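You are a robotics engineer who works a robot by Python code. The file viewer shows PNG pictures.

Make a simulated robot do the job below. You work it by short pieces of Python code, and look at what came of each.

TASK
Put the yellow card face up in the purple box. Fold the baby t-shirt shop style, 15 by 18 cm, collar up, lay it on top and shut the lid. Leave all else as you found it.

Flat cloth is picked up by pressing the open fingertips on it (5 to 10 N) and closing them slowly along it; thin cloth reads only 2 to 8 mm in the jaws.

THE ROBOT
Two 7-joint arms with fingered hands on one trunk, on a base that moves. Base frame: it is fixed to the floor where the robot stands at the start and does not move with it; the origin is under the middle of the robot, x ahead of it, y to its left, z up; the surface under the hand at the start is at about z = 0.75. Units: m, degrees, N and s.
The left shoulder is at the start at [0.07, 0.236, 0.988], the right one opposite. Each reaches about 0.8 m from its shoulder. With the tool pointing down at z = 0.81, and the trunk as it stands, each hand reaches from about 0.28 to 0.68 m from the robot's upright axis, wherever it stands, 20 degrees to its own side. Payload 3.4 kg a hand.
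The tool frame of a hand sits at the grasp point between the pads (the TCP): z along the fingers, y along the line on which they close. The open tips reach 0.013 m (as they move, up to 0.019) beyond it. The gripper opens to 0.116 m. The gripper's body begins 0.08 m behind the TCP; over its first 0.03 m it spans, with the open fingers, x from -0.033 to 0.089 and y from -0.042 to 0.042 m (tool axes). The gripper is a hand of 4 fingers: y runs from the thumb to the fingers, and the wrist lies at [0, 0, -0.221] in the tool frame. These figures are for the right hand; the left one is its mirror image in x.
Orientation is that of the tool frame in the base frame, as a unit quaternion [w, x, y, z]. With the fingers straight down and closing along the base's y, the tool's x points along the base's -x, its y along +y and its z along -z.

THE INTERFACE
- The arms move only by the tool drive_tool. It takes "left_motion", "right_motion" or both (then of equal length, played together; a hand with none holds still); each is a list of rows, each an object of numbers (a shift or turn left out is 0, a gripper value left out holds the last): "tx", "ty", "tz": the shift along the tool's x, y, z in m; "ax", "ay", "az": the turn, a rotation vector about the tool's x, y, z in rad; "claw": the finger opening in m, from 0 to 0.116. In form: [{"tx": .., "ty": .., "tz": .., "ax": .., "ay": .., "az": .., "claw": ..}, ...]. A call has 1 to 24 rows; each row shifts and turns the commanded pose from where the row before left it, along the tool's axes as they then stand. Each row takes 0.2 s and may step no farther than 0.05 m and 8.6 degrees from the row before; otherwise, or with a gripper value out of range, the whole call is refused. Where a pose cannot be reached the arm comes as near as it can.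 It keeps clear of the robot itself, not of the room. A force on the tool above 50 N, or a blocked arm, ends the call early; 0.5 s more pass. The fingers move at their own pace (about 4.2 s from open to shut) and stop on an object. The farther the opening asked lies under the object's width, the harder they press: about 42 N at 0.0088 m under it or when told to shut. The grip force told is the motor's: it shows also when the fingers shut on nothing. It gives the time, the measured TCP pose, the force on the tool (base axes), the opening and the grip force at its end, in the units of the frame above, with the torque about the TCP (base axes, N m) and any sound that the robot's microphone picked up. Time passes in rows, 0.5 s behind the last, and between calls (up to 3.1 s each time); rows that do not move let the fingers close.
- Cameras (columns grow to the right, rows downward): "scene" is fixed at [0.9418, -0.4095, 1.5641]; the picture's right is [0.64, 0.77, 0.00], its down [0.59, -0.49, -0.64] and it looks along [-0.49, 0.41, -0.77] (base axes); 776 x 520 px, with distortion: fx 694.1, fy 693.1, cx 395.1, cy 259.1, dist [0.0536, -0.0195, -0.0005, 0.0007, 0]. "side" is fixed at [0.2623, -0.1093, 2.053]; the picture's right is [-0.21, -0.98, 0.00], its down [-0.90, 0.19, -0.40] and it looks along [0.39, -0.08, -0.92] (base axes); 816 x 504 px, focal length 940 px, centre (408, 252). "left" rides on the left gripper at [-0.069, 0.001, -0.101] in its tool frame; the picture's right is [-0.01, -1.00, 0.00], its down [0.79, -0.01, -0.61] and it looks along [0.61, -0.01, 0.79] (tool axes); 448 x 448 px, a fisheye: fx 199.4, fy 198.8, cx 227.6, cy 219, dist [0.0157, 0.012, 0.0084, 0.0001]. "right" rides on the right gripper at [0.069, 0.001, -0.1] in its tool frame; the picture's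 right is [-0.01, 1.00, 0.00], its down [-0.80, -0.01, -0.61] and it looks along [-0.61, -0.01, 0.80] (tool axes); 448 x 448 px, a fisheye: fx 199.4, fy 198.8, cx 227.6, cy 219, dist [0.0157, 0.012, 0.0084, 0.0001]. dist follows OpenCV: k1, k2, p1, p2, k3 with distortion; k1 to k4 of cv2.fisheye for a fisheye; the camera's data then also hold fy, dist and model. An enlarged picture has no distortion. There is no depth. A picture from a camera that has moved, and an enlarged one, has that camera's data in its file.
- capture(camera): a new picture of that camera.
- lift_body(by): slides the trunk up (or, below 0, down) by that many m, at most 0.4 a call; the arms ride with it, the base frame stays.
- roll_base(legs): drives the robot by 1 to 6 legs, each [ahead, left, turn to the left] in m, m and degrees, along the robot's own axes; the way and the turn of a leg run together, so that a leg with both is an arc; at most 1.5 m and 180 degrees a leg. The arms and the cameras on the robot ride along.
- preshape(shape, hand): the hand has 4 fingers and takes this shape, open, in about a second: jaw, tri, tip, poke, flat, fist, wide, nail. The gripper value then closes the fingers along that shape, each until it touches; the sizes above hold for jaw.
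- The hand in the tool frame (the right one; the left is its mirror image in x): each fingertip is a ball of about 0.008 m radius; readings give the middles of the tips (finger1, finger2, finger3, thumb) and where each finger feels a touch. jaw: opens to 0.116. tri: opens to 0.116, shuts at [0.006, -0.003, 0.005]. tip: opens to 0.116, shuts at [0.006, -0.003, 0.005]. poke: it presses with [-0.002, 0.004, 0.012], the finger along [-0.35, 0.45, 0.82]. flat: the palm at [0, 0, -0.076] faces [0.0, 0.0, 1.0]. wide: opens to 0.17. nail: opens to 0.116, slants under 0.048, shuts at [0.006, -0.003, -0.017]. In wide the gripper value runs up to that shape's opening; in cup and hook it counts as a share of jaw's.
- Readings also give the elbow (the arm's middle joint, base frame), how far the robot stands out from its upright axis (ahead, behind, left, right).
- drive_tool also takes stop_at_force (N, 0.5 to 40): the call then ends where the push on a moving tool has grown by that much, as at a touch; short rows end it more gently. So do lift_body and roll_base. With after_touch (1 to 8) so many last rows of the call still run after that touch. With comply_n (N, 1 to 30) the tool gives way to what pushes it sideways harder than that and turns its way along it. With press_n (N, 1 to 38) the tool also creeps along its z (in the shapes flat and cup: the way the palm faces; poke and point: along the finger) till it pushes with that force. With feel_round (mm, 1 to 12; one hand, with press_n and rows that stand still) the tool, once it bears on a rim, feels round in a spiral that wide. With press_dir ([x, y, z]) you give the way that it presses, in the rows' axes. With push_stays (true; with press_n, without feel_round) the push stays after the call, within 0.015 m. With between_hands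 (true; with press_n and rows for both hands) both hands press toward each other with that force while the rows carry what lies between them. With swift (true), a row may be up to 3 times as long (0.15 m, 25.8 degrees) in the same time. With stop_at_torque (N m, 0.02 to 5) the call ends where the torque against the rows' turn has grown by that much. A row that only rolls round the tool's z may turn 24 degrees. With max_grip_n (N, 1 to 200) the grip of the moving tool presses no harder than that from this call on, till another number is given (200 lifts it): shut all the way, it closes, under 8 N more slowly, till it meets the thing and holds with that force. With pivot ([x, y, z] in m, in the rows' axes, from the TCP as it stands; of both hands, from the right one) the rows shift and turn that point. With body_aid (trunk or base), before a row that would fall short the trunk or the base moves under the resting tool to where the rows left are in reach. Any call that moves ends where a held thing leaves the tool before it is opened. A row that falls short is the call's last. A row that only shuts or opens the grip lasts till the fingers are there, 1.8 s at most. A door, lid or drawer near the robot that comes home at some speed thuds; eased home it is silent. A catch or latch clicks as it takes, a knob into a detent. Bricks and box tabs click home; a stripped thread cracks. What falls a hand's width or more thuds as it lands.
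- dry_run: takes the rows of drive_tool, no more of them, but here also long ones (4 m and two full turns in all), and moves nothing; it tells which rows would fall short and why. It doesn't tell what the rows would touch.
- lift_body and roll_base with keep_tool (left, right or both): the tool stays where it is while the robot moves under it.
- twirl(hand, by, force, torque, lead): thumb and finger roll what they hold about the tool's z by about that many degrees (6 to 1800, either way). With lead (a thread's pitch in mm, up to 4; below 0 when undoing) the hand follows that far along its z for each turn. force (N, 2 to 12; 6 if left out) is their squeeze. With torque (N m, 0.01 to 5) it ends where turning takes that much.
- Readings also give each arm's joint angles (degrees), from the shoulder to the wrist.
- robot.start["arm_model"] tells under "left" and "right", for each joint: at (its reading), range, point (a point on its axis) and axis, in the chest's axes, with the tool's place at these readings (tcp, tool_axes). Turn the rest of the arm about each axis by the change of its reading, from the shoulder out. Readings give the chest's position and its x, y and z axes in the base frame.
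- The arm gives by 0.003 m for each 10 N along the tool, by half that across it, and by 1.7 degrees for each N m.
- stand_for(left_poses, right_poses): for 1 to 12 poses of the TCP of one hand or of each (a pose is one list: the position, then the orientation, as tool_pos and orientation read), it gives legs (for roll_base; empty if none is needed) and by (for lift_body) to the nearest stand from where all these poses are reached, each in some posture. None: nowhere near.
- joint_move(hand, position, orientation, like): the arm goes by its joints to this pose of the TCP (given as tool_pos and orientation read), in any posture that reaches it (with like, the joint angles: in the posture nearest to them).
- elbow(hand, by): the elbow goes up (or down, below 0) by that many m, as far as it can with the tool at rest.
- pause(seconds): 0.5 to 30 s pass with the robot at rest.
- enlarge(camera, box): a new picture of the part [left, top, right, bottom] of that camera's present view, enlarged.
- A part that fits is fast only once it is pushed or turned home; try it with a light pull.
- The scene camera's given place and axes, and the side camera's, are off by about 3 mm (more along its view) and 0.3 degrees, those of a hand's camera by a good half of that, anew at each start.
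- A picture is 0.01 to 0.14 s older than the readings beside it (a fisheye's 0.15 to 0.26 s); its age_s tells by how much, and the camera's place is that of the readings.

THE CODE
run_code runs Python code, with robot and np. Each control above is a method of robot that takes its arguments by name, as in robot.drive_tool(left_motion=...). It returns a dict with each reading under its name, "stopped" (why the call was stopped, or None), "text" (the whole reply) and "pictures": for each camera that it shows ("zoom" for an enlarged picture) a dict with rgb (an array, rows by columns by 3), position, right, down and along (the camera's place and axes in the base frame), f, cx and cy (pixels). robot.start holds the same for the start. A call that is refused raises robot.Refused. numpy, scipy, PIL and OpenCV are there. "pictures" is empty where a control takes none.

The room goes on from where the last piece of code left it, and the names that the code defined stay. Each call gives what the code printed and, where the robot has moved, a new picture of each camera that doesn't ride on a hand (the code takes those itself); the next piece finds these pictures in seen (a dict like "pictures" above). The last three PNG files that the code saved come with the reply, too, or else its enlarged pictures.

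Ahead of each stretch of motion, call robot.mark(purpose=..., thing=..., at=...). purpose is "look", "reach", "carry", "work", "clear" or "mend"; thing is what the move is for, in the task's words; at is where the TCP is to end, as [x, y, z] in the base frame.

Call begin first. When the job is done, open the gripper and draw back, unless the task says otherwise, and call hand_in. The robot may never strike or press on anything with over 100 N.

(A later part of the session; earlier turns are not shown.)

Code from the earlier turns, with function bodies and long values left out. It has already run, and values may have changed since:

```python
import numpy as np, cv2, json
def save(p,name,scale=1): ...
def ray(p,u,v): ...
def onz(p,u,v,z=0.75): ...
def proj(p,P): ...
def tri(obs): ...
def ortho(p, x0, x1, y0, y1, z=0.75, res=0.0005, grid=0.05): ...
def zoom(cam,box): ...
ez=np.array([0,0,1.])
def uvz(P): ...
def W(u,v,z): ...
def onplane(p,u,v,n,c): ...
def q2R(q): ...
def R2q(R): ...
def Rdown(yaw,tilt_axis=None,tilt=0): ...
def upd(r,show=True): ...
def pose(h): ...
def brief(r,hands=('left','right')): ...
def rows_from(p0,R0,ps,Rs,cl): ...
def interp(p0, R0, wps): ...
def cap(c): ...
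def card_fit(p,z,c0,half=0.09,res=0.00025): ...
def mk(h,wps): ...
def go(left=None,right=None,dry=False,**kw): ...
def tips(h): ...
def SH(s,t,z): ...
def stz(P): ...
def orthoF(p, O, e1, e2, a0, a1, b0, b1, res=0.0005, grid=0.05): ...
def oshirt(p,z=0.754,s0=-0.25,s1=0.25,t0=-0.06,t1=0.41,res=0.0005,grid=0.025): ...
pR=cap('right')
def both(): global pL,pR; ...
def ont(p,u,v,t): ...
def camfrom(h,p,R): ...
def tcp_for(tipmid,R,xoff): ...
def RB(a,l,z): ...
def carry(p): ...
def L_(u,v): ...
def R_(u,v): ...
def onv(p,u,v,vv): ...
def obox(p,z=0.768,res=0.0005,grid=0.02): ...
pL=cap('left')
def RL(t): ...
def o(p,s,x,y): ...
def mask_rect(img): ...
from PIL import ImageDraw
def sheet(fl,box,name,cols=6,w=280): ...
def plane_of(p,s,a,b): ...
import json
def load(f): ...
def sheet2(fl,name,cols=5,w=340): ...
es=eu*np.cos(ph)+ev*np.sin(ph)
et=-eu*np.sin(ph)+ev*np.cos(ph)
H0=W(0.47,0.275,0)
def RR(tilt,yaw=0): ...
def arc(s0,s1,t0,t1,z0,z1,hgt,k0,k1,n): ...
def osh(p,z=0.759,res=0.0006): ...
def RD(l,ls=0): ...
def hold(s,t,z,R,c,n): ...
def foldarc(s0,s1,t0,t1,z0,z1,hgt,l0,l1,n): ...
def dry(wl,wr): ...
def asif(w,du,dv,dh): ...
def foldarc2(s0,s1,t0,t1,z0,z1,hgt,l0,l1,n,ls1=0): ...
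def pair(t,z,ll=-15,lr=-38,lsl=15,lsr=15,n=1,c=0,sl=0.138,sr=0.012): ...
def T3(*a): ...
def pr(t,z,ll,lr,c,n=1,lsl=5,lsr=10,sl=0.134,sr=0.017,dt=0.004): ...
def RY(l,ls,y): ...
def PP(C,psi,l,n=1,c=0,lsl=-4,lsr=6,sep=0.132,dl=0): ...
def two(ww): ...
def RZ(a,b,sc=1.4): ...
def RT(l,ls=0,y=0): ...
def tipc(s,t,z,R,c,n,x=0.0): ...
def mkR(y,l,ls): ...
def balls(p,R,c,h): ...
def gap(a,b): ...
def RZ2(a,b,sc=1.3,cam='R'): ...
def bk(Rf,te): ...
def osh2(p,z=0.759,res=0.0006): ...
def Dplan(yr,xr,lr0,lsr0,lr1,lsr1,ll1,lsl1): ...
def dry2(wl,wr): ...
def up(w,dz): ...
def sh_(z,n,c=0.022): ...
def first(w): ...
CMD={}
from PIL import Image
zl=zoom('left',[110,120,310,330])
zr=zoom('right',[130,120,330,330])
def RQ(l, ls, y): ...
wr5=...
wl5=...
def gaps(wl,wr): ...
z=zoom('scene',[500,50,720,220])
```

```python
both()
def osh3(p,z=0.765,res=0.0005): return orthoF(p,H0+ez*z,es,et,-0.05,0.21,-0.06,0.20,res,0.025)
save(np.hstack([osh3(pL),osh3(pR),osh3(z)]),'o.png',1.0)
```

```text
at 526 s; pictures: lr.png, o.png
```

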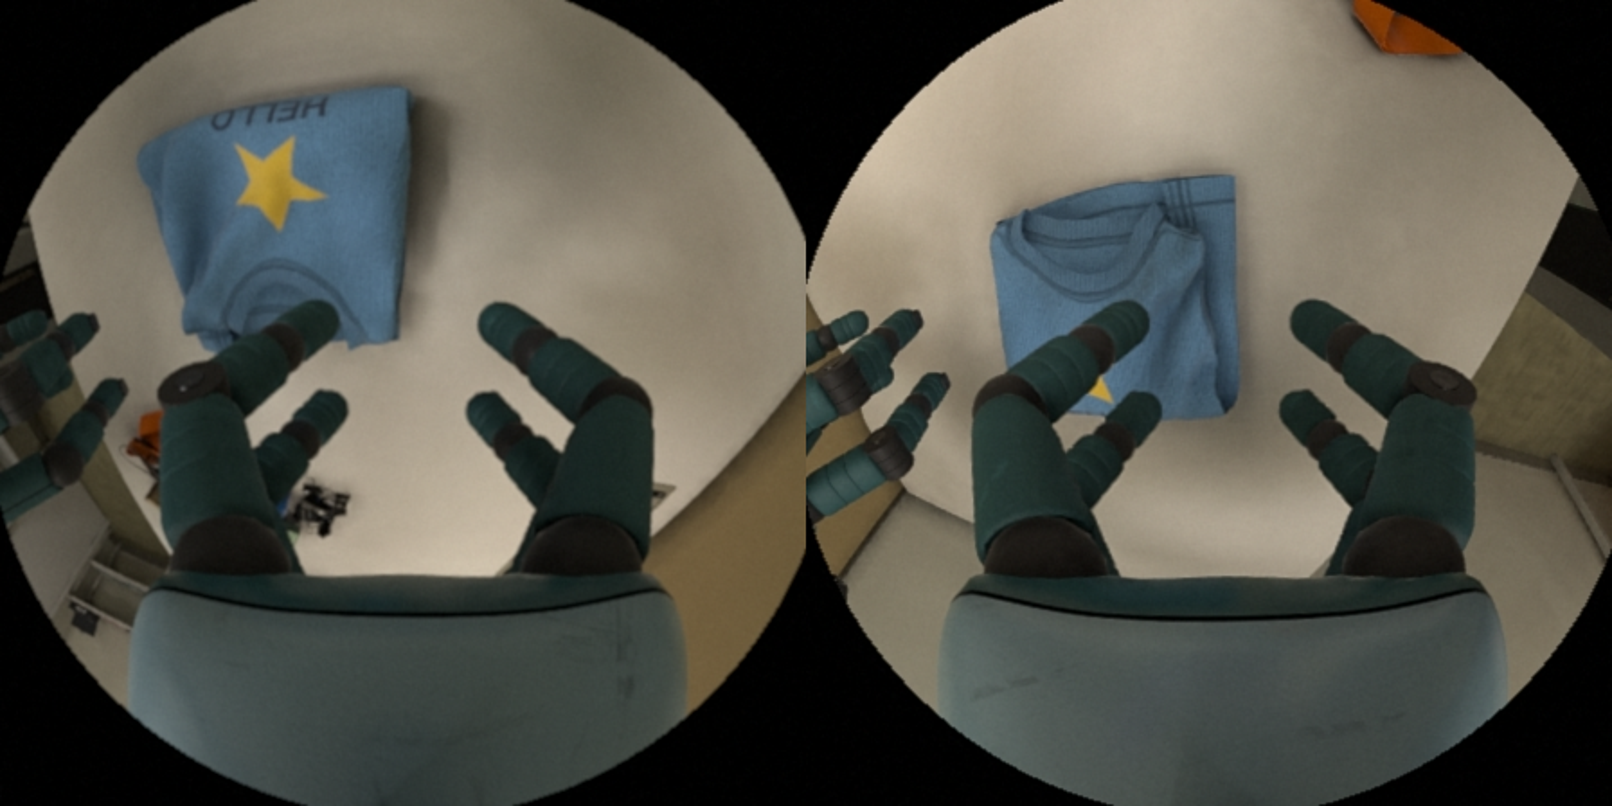

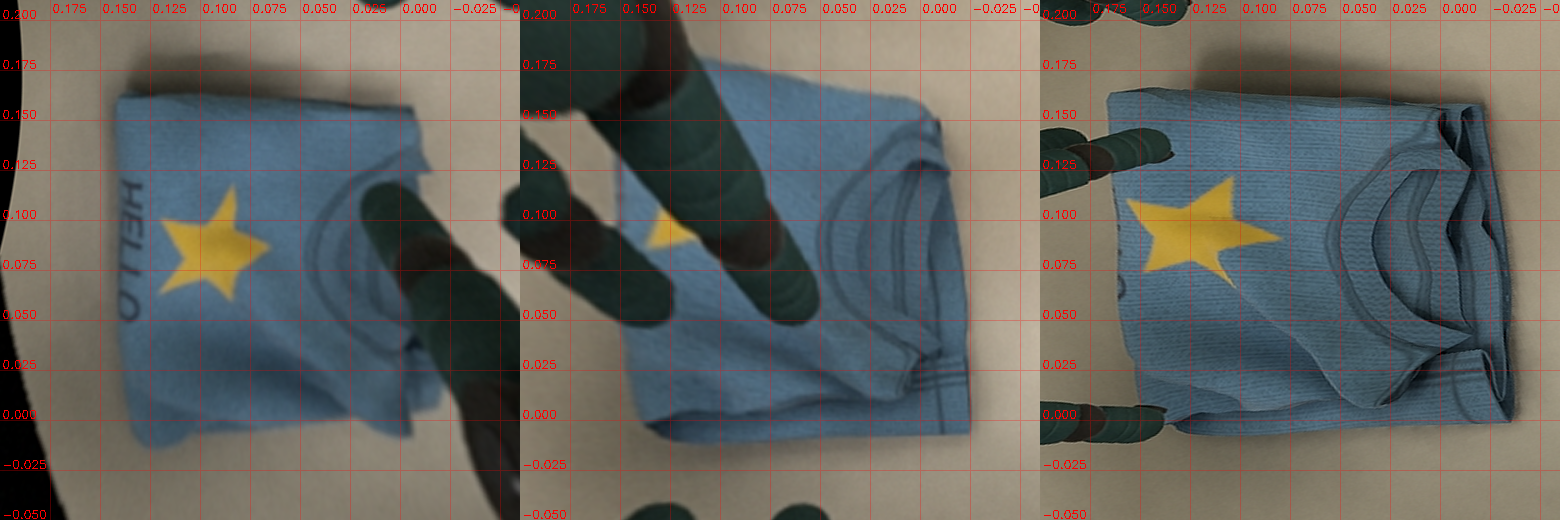

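```python
zl=zoom('left',[60,35,240,215]); zr=zoom('right',[85,75,265,255])
save(np.hstack([zl['rgb'],zr['rgb']]),'zz.png',1.8)
z=zoom('scene',[525,90,675,200]); save(z,'z.png',1.5)
print(zl['rgb'].shape,z['rgb'].shape)
```

```text
(448, 448, 3) (519, 776, 3)
at 526 s; pictures: zz.png, z.png
```

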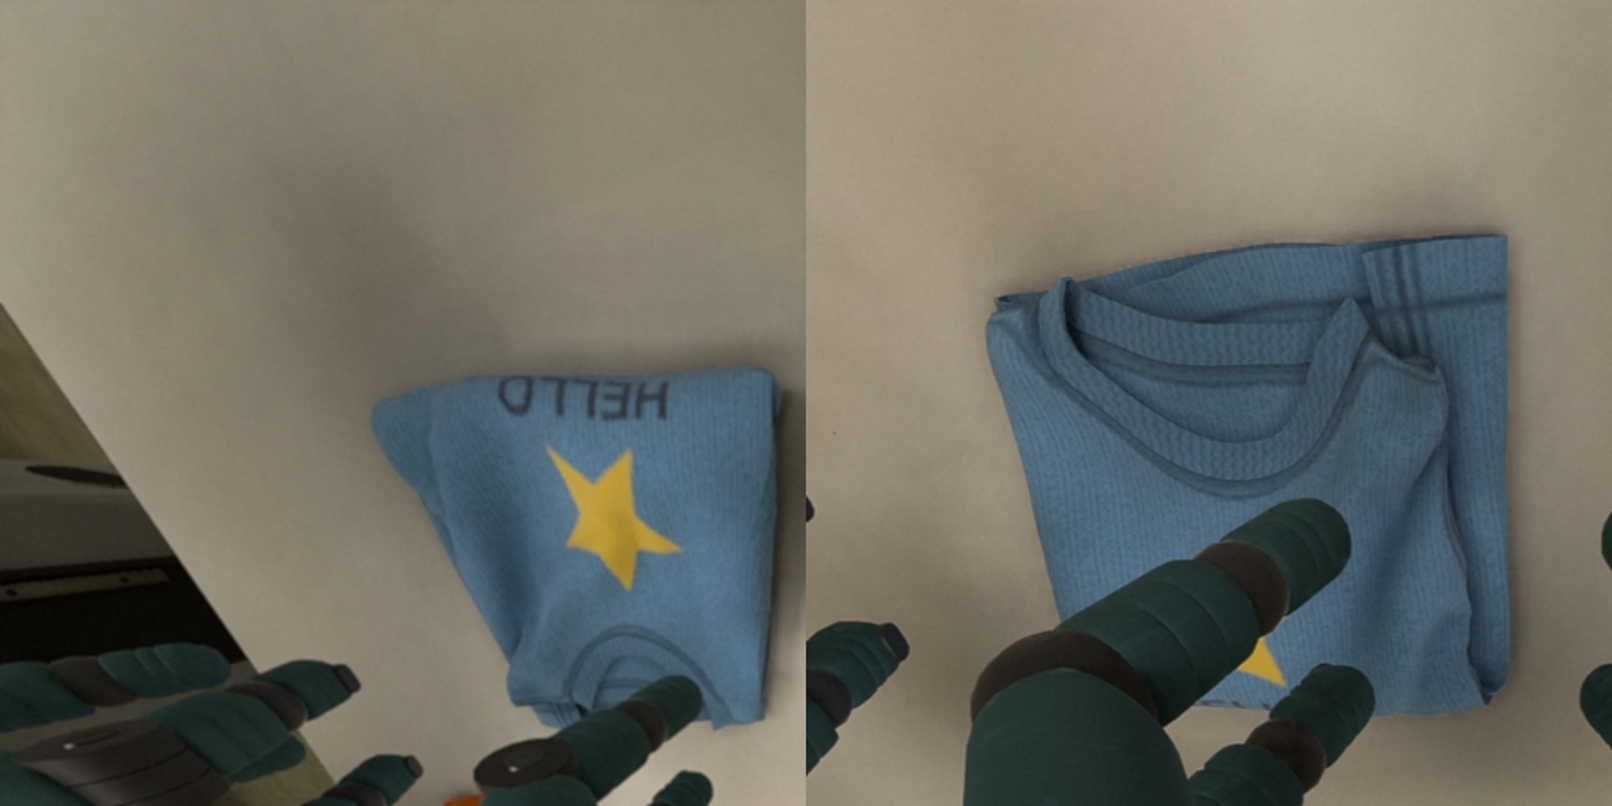

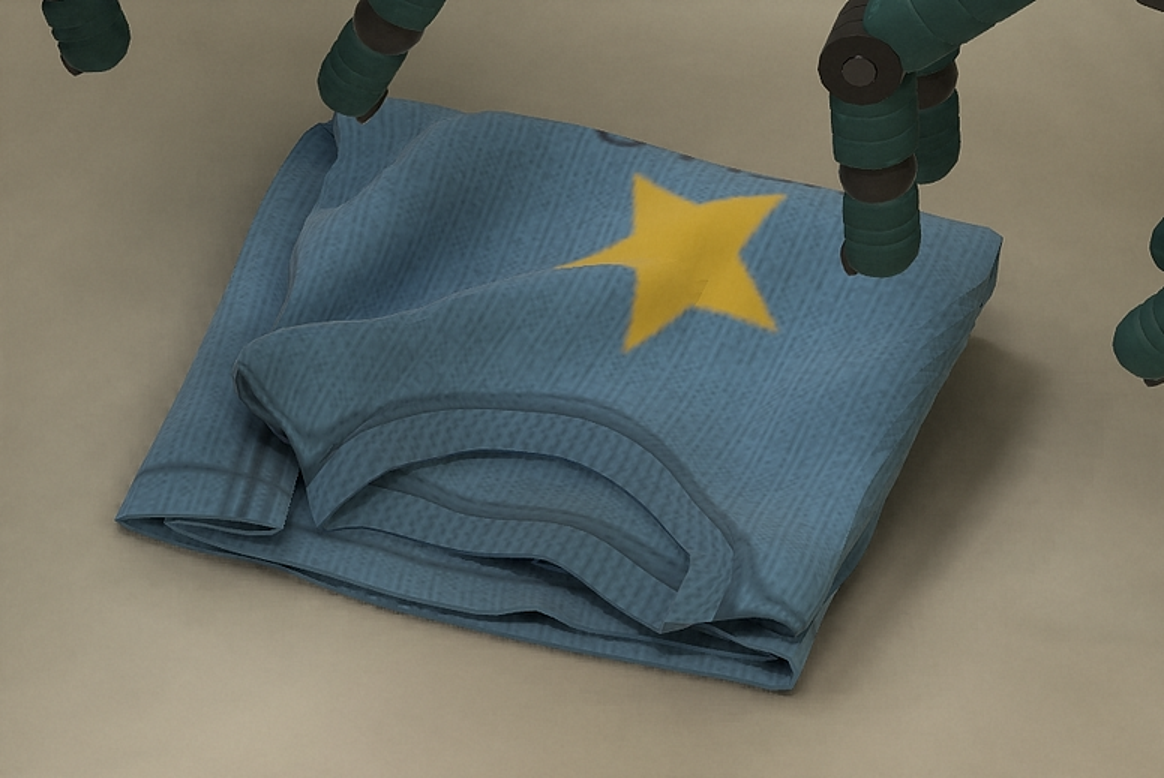

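```python
def L_(x,y): return (zl,x/1.8,y/1.8)
def R_(x,y): return (zr,(x-806)/1.8,y/1.8)
def S_(x,y): return (z,x/1.5,y/1.5)
pts={'hem near':[R_(1507,236),S_(116,520)],
'hem far':[R_(995,298),S_(793,690)],
'collar near':[R_(1351,298),S_(320,528)],
'collar far':[R_(1067,277),S_(662,631),L_(718,729)],
'sh near':[R_(1440,372),S_(238,368),L_(511,702)],
'sh far':[R_(990,316),S_(800,640),L_(763,719)],
'star top':[L_(629,592),S_(626,352)],
'star bl':[L_(546,445),S_(636,172)],
'star br':[L_(632,449),S_(786,195)],
'star near':[L_(566,546),S_(555,268)],
'star far':[L_(684,549),S_(778,331)],
'fold far':[L_(772,373),S_(1001,236)],
'fold near':[L_(373,412),R_(1508,680),S_(315,128)],
'flap':[R_(1360,252),S_(281,530)]}
for k,v in pts.items():
    X,e=tri(v); print(k,stz(X),e)
for zz in (0.753,0.758): print(stz(onz(*R_(1507,236),zz)),stz(onz(*R_(995,298),zz)),stz(onz(*R_(1508,680),zz)),stz(onz(*R_(1508,450),zz)))
for zz in (0.76,0.77,0.78): print('fold sil',stz(onz(*L_(400,395),zz)),stz(onz(*L_(480,376),zz)),stz(onz(*L_(600,374),zz)),stz(onz(*L_(750,367),zz)),'far side',stz(onz(*L_(783,395),zz)),stz(onz(*L_(775,550),zz)))
```

```text
hem near [-0.0048 -0.0233  0.7537] [0.0018, 0.0018]
hem far [ 0.1584 -0.0081  0.755 ] [0.0004, 0.0004]
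collar near [ 0.041  -0.0082  0.7569] [0.0017, 0.0017]
collar far [ 0.1261 -0.0148  0.7642] [0.0016, 0.001, 0.0015]
sh near [0.0101 0.0062 0.7843] [0.0022, 0.0023, 0.0004]
sh far [ 0.1558 -0.0047  0.7657] [0.0016, 0.0007, 0.0016]
star top [0.0924 0.0659 0.7756] [0.0002, 0.0002]
star bl [0.0774 0.1186 0.7875] [0.0001, 0.0001]
star br [0.1137 0.117  0.7944] [0.0, 0.0]
star near [0.0685 0.085  0.7787] [0.0002, 0.0002]
star far [0.1239 0.085  0.7795] [0.0, 0.0]
fold far [0.164  0.1371 0.7854] [0.0002, 0.0002]
fold near [-0.009   0.1301  0.7629] [0.0021, 0.0041, 0.0044]
flap [ 0.0345 -0.0203  0.7637] [0.0012, 0.0012]
[-0.0065 -0.0238  0.753 ] [ 0.1606 -0.0076  0.753 ] [-0.0115  0.1343  0.753 ] [-0.0086  0.0356  0.753 ]
[-0.0069 -0.0241  0.758 ] [ 0.1562 -0.0083  0.758 ] [-0.0118  0.1304  0.758 ] [-0.0089  0.034   0.758 ]
fold sil [0.0019 0.1368 0.76  ] [0.0408 0.142  0.76  ] [0.092  0.1422 0.76  ] [0.1526 0.1437 0.76  ] far side [0.1656 0.136  0.76  ] [0.163  0.0835 0.76  ]
fold sil [0.0107 0.1351 0.77  ] [0.0477 0.1401 0.77  ] [0.0964 0.1403 0.77  ] [0.1541 0.1417 0.77  ] far side [0.1664 0.1344 0.77  ] [0.1639 0.0845 0.77  ]
fold sil [0.0194 0.1335 0.78  ] [0.0546 0.1382 0.78  ] [0.1008 0.1384 0.78  ] [0.1555 0.1397 0.78  ] far side [0.1672 0.1328 0.78  ] [0.1648 0.0854 0.78  ]
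at 526 s; pictures: none, as the robot has not moved
```

```python
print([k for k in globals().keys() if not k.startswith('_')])
import os; print(sorted(os.listdir('.'))[:80])
```

```text
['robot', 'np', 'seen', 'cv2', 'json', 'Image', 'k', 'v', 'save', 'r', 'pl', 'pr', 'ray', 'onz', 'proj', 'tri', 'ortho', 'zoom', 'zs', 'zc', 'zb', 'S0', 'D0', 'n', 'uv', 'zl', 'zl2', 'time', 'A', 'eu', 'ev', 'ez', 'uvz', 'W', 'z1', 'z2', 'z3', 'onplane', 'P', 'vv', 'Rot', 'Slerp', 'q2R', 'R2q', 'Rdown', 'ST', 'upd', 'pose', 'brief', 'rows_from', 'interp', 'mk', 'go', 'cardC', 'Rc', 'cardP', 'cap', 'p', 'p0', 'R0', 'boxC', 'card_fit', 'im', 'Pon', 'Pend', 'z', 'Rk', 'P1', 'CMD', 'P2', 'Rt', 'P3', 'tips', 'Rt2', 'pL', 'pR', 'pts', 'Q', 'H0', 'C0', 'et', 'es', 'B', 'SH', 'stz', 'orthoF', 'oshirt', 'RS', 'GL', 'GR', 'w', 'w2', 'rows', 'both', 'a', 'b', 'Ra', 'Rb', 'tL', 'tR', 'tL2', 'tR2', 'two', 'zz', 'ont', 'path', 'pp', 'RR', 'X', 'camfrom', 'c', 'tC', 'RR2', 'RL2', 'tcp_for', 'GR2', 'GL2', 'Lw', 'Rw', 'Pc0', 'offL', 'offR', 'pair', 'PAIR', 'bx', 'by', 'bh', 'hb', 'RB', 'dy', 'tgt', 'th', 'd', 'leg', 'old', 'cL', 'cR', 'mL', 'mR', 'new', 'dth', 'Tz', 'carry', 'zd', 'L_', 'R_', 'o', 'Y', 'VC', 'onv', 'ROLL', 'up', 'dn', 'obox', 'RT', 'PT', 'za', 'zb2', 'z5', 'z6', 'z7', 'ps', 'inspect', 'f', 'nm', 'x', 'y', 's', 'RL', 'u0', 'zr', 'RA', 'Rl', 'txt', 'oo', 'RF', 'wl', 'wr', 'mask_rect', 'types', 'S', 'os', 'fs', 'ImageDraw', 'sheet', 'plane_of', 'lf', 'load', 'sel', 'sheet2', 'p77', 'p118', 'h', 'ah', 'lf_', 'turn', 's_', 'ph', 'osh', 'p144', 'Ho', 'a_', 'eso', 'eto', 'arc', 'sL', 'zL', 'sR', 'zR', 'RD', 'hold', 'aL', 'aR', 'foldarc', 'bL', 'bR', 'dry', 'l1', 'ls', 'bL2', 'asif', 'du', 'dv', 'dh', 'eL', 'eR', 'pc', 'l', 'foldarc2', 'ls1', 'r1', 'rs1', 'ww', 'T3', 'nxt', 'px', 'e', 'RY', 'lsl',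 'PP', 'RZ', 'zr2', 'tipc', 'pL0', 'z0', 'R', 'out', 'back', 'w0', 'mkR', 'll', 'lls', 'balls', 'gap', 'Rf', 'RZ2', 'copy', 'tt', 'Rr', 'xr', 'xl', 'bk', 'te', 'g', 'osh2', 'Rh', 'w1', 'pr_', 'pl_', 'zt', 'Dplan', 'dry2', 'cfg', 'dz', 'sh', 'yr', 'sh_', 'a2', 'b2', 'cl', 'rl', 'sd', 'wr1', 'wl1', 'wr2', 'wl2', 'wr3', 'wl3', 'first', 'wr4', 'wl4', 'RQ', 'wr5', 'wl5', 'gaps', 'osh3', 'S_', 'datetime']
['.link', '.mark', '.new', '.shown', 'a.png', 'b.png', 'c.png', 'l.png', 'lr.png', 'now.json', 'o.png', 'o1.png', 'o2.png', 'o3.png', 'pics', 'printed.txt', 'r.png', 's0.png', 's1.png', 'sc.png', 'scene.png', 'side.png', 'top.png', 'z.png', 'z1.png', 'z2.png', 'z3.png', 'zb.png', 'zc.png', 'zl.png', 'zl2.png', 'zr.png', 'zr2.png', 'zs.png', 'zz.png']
at 526 s; pictures: none, as the robot has not moved
```

```python
fz=sorted([f for f in os.listdir('pics') if f.endswith('zoom.png')],key=lambda f:int(f.split('_')[0]))
sc=[]
for f in fz:
    d=json.load(open('pics/'+f[:-4]+'.json'))
    if abs(d['position'][2]-1.5641)<0.01: sc.append(f)
print(len(sc),[int(f.split('_')[0]) for f in sc])
def sheet3(fl,name,cols=5,w=388,h=260):
    rows=(len(fl)+cols-1)//cols; S=Image.new('RGB',(cols*w,rows*h))
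    for i,f in enumerate(fl):
        im=Image.open('pics/'+f).convert('RGB').resize((w,h),Image.BICUBIC); ImageDraw.Draw(im).text((3,3),f[:-4],fill=(255,0,0)); S.paste(im,((i%cols)*w,(i//cols)*h))
    S.save(name)
sheet3(sc[-30:],'a.png'); sheet3(sc[-60:-30],'b.png'); sheet3(sc[-90:-60],'c.png')
```

```text
133 [4, 5, 8, 9, 10, 26, 30, 36, 46, 55, 59, 64, 73, 74, 75, 90, 94, 100, 106, 113, 120, 121, 126, 131, 136, 141, 146, 147, 155, 161, 168, 174, 179, 186, 194, 202, 210, 215, 222, 226, 233, 238, 243, 249, 253, 260, 266, 270, 277, 284, 290, 296, 305, 310, 316, 322, 329, 335, 341, 352, 355, 361, 367, 373, 379, 384, 391, 400, 406, 410, 418, 424, 431, 436, 442, 445, 454, 460, 462, 470, 477, 483, 489, 496, 502, 554, 559, 565, 570, 578, 587, 592, 597, 603, 607, 613, 618, 626, 633, 638, 644, 649, 655, 660, 669, 674, 680, 690, 696, 720, 724, 729, 734, 750, 755, 761, 767, 782, 788, 794, 802, 808, 844, 855, 858, 862, 870, 879, 882, 888, 896, 903, 909]
at 526 s; pictures: a.png, b.png, c.png
```

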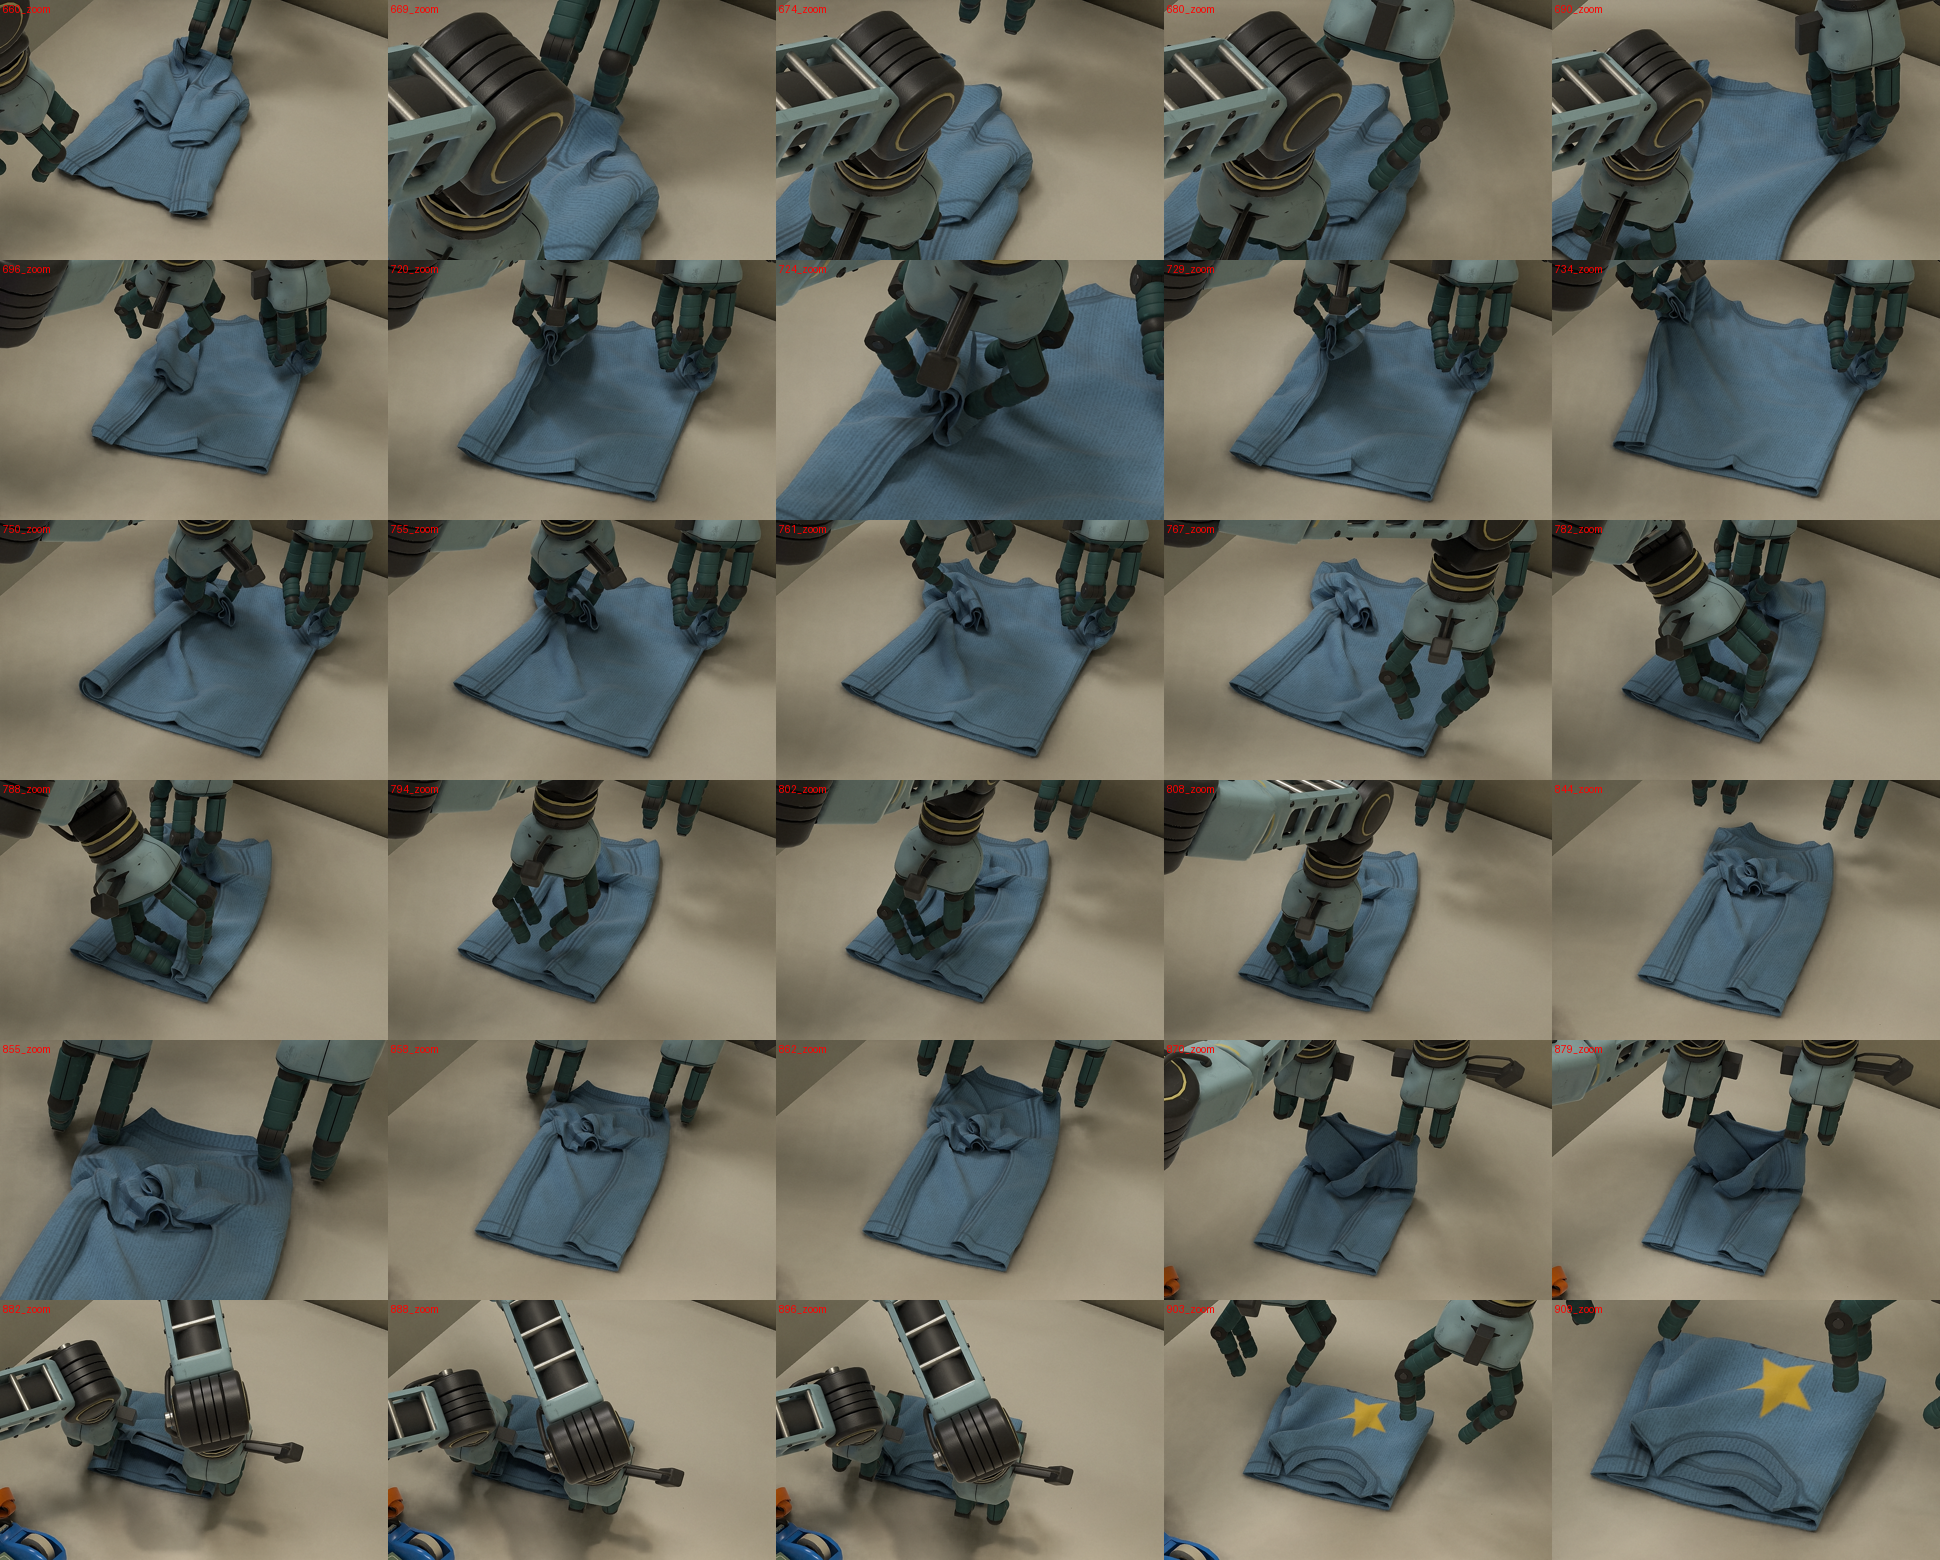

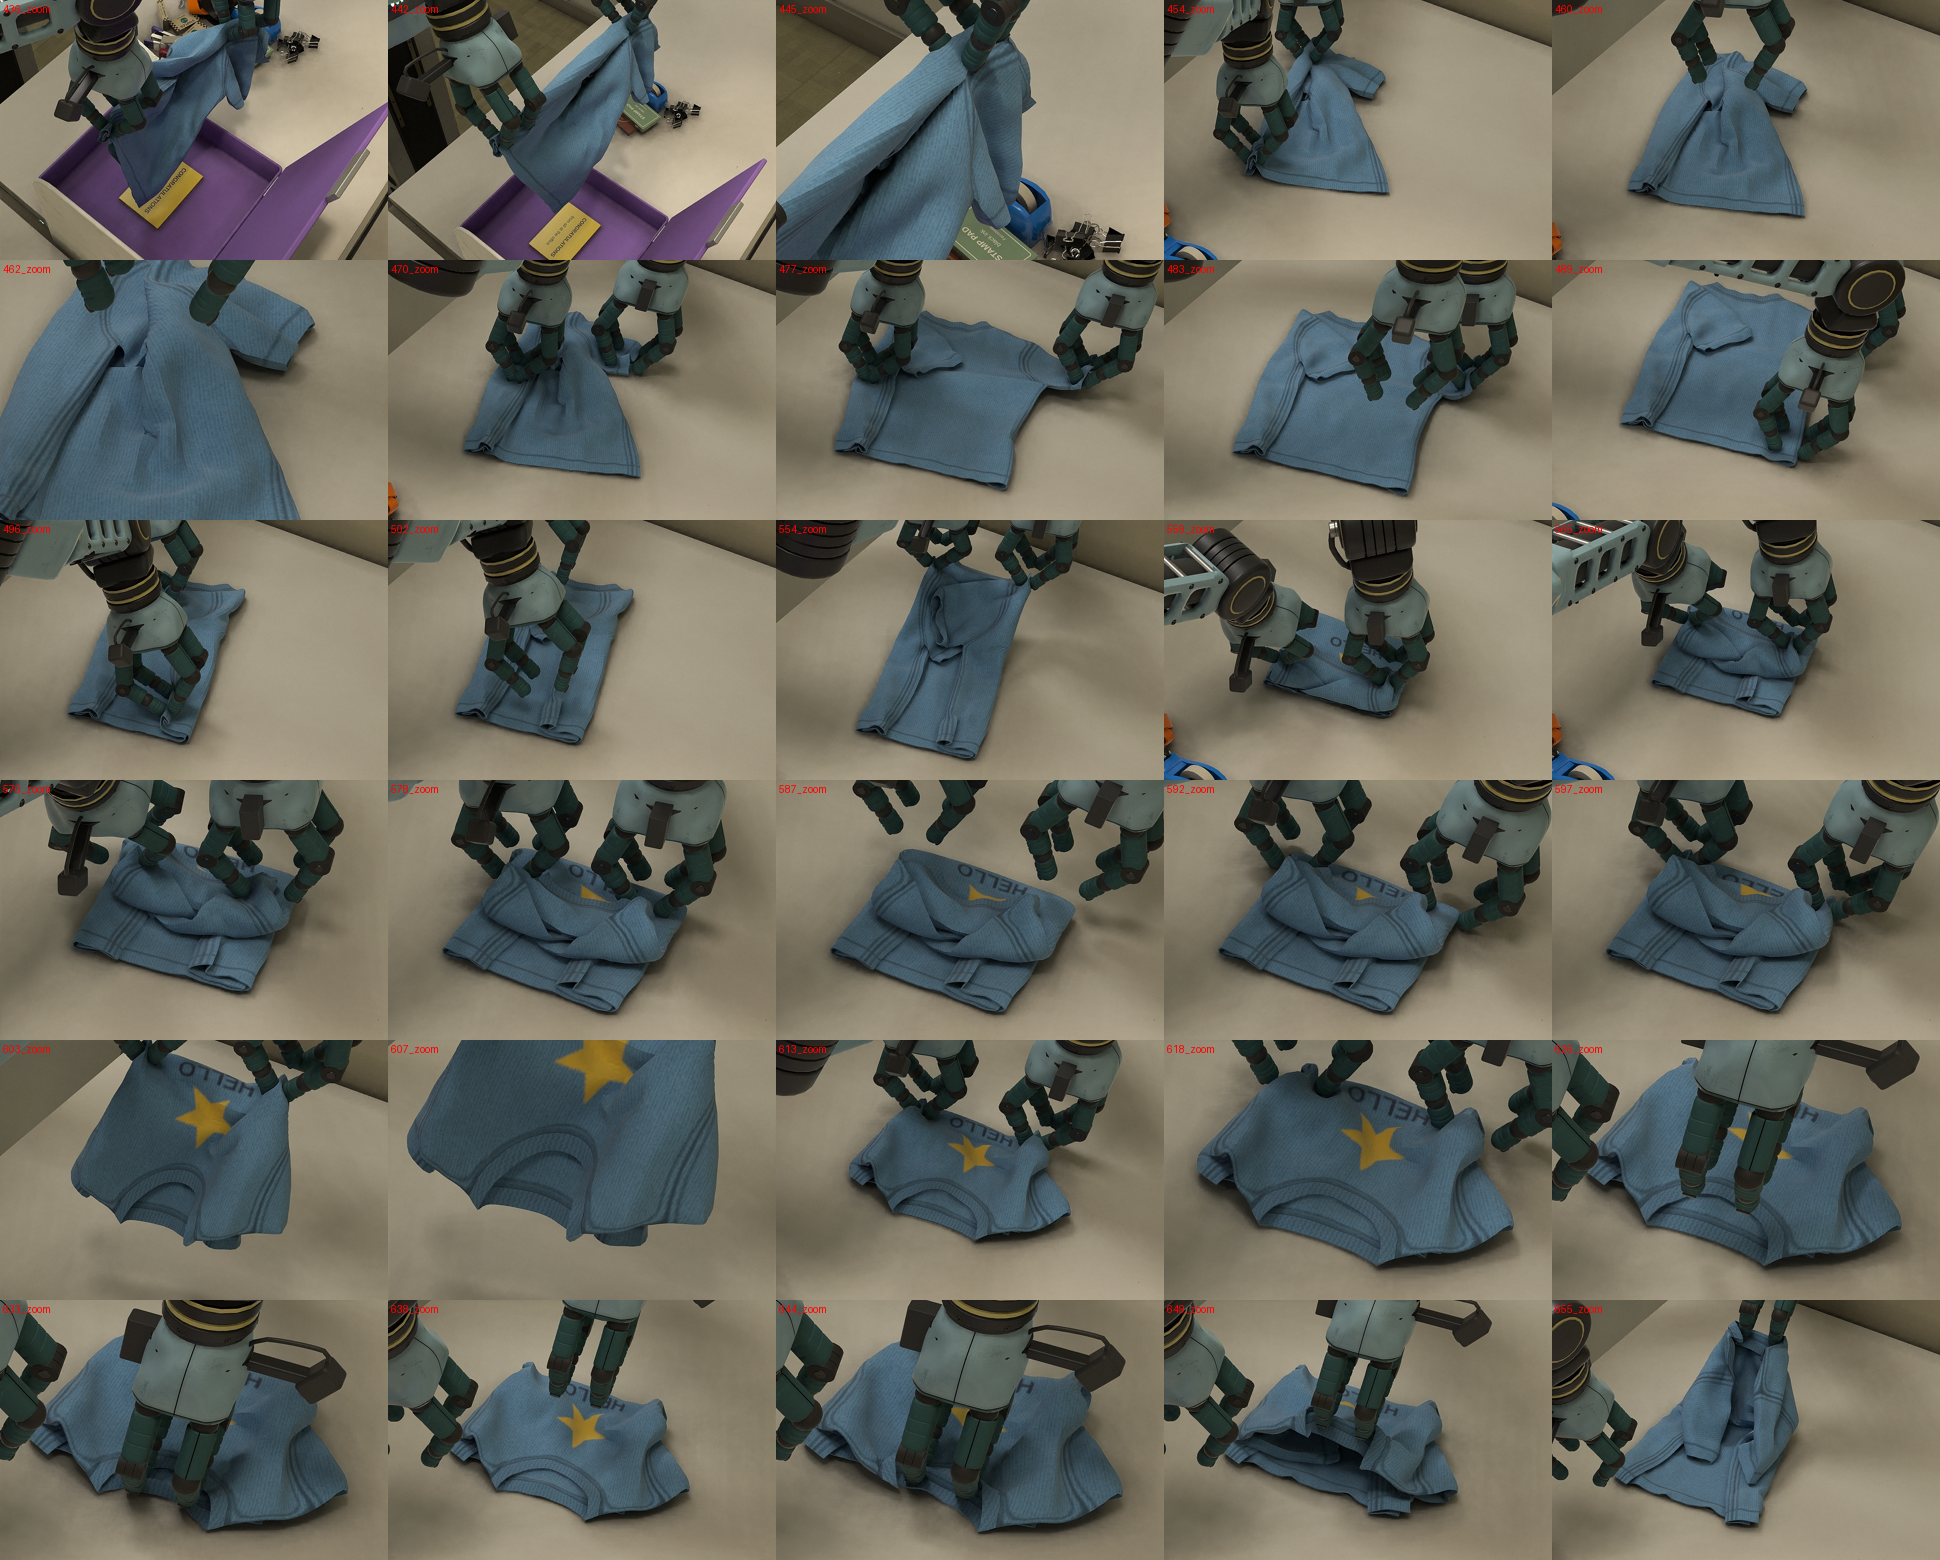

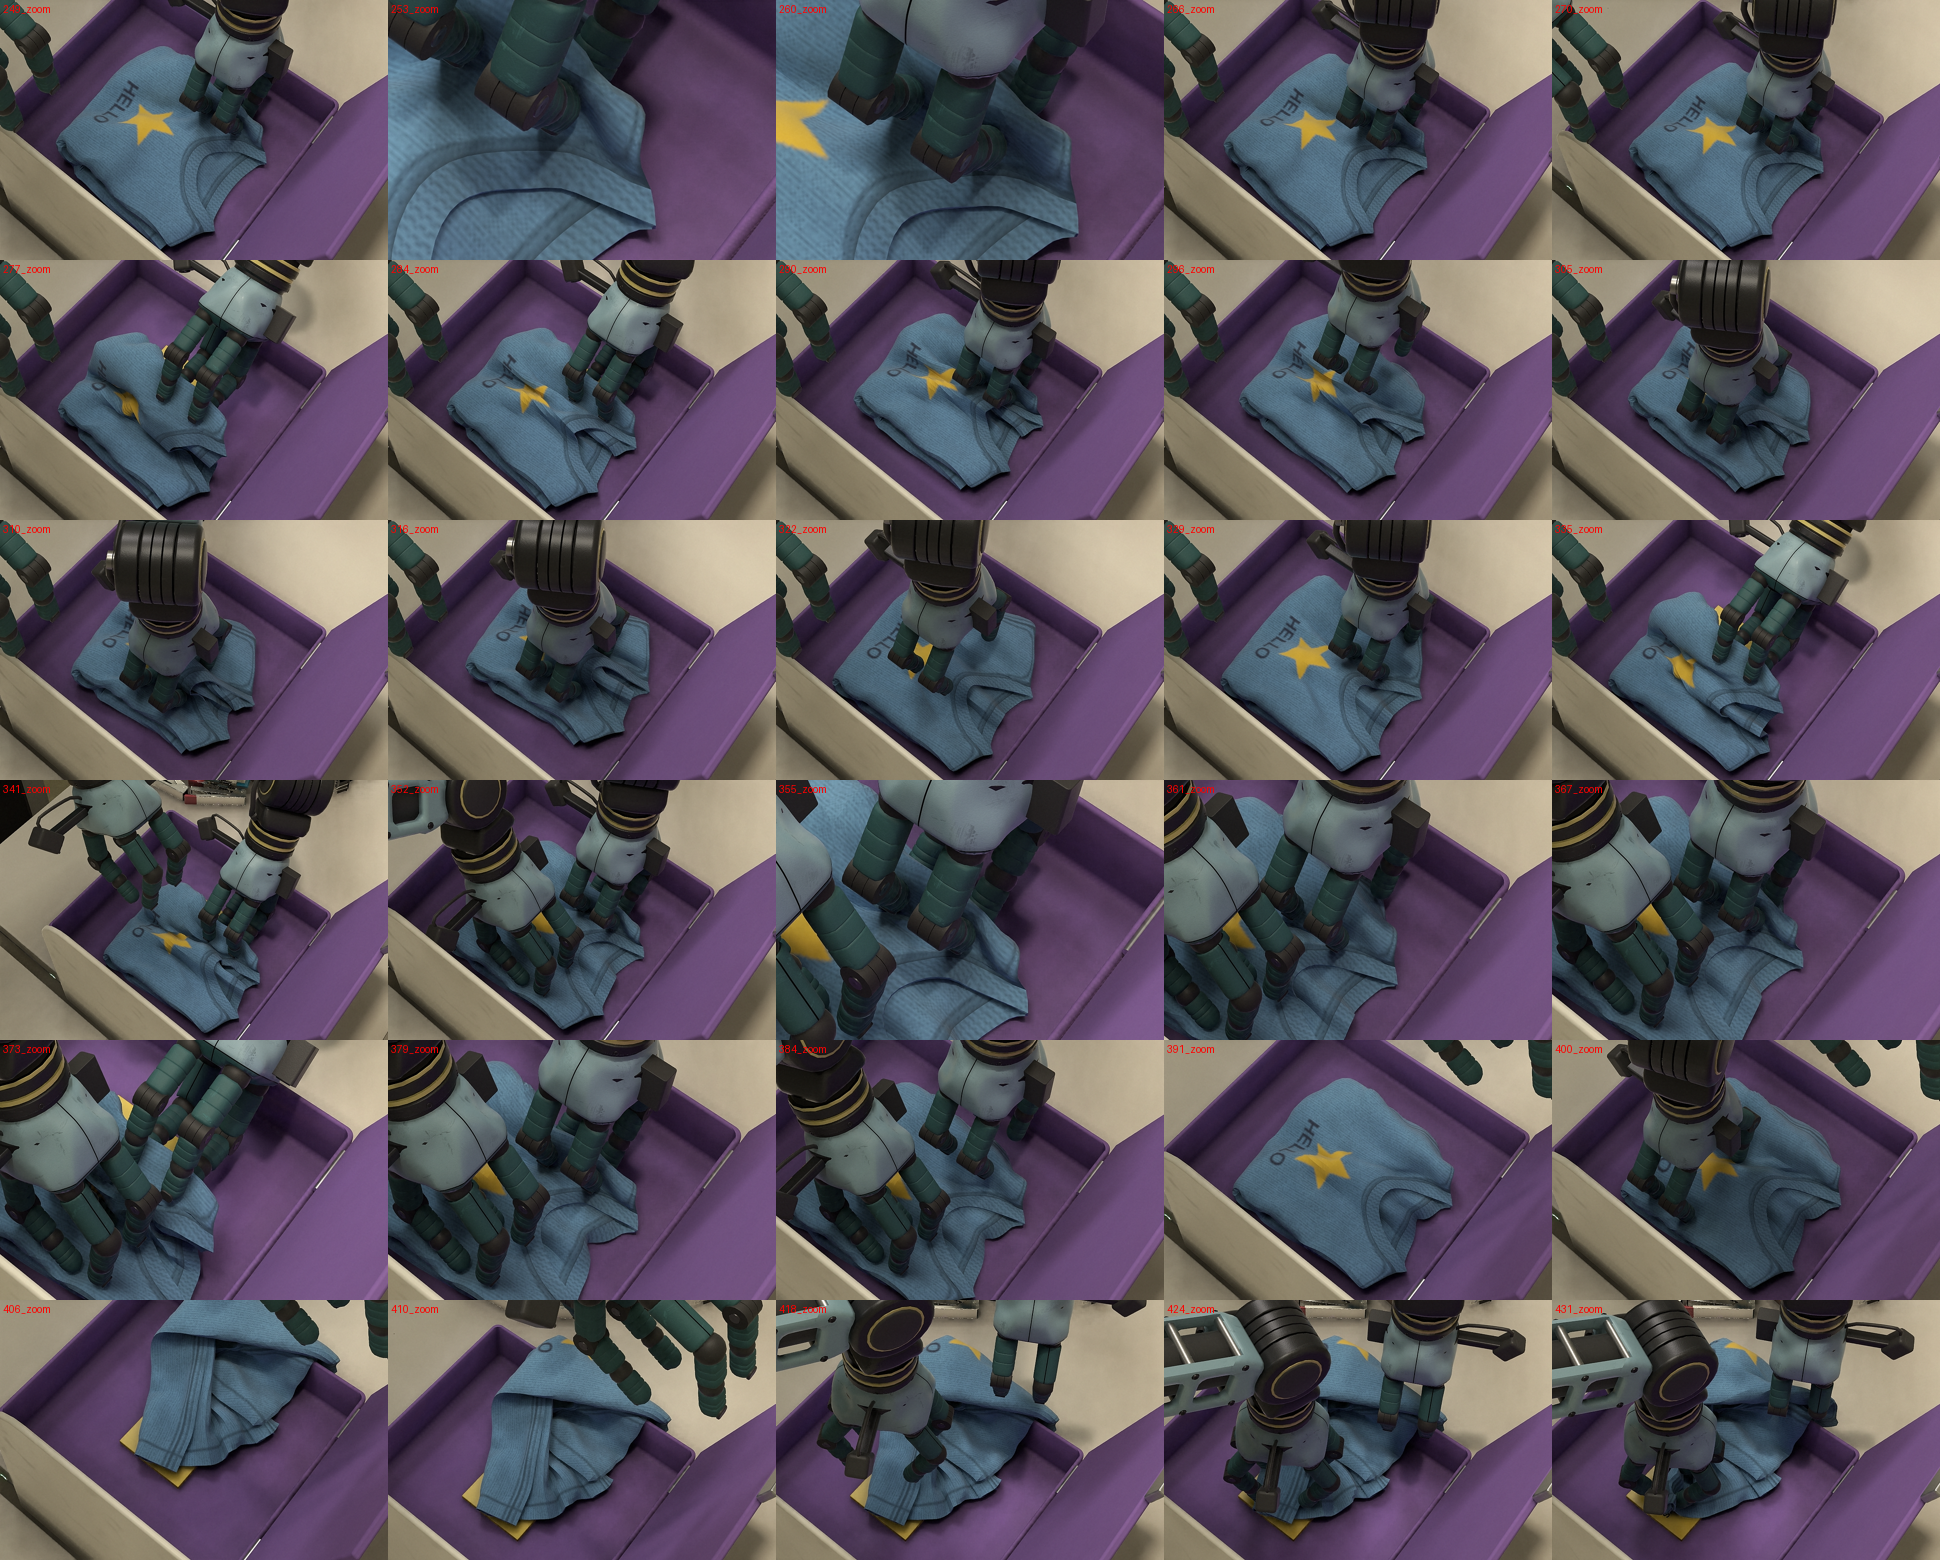

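```python
sheet3(sc[14:44],'a.png')
```

```text
at 526 s; pictures: a.png
```

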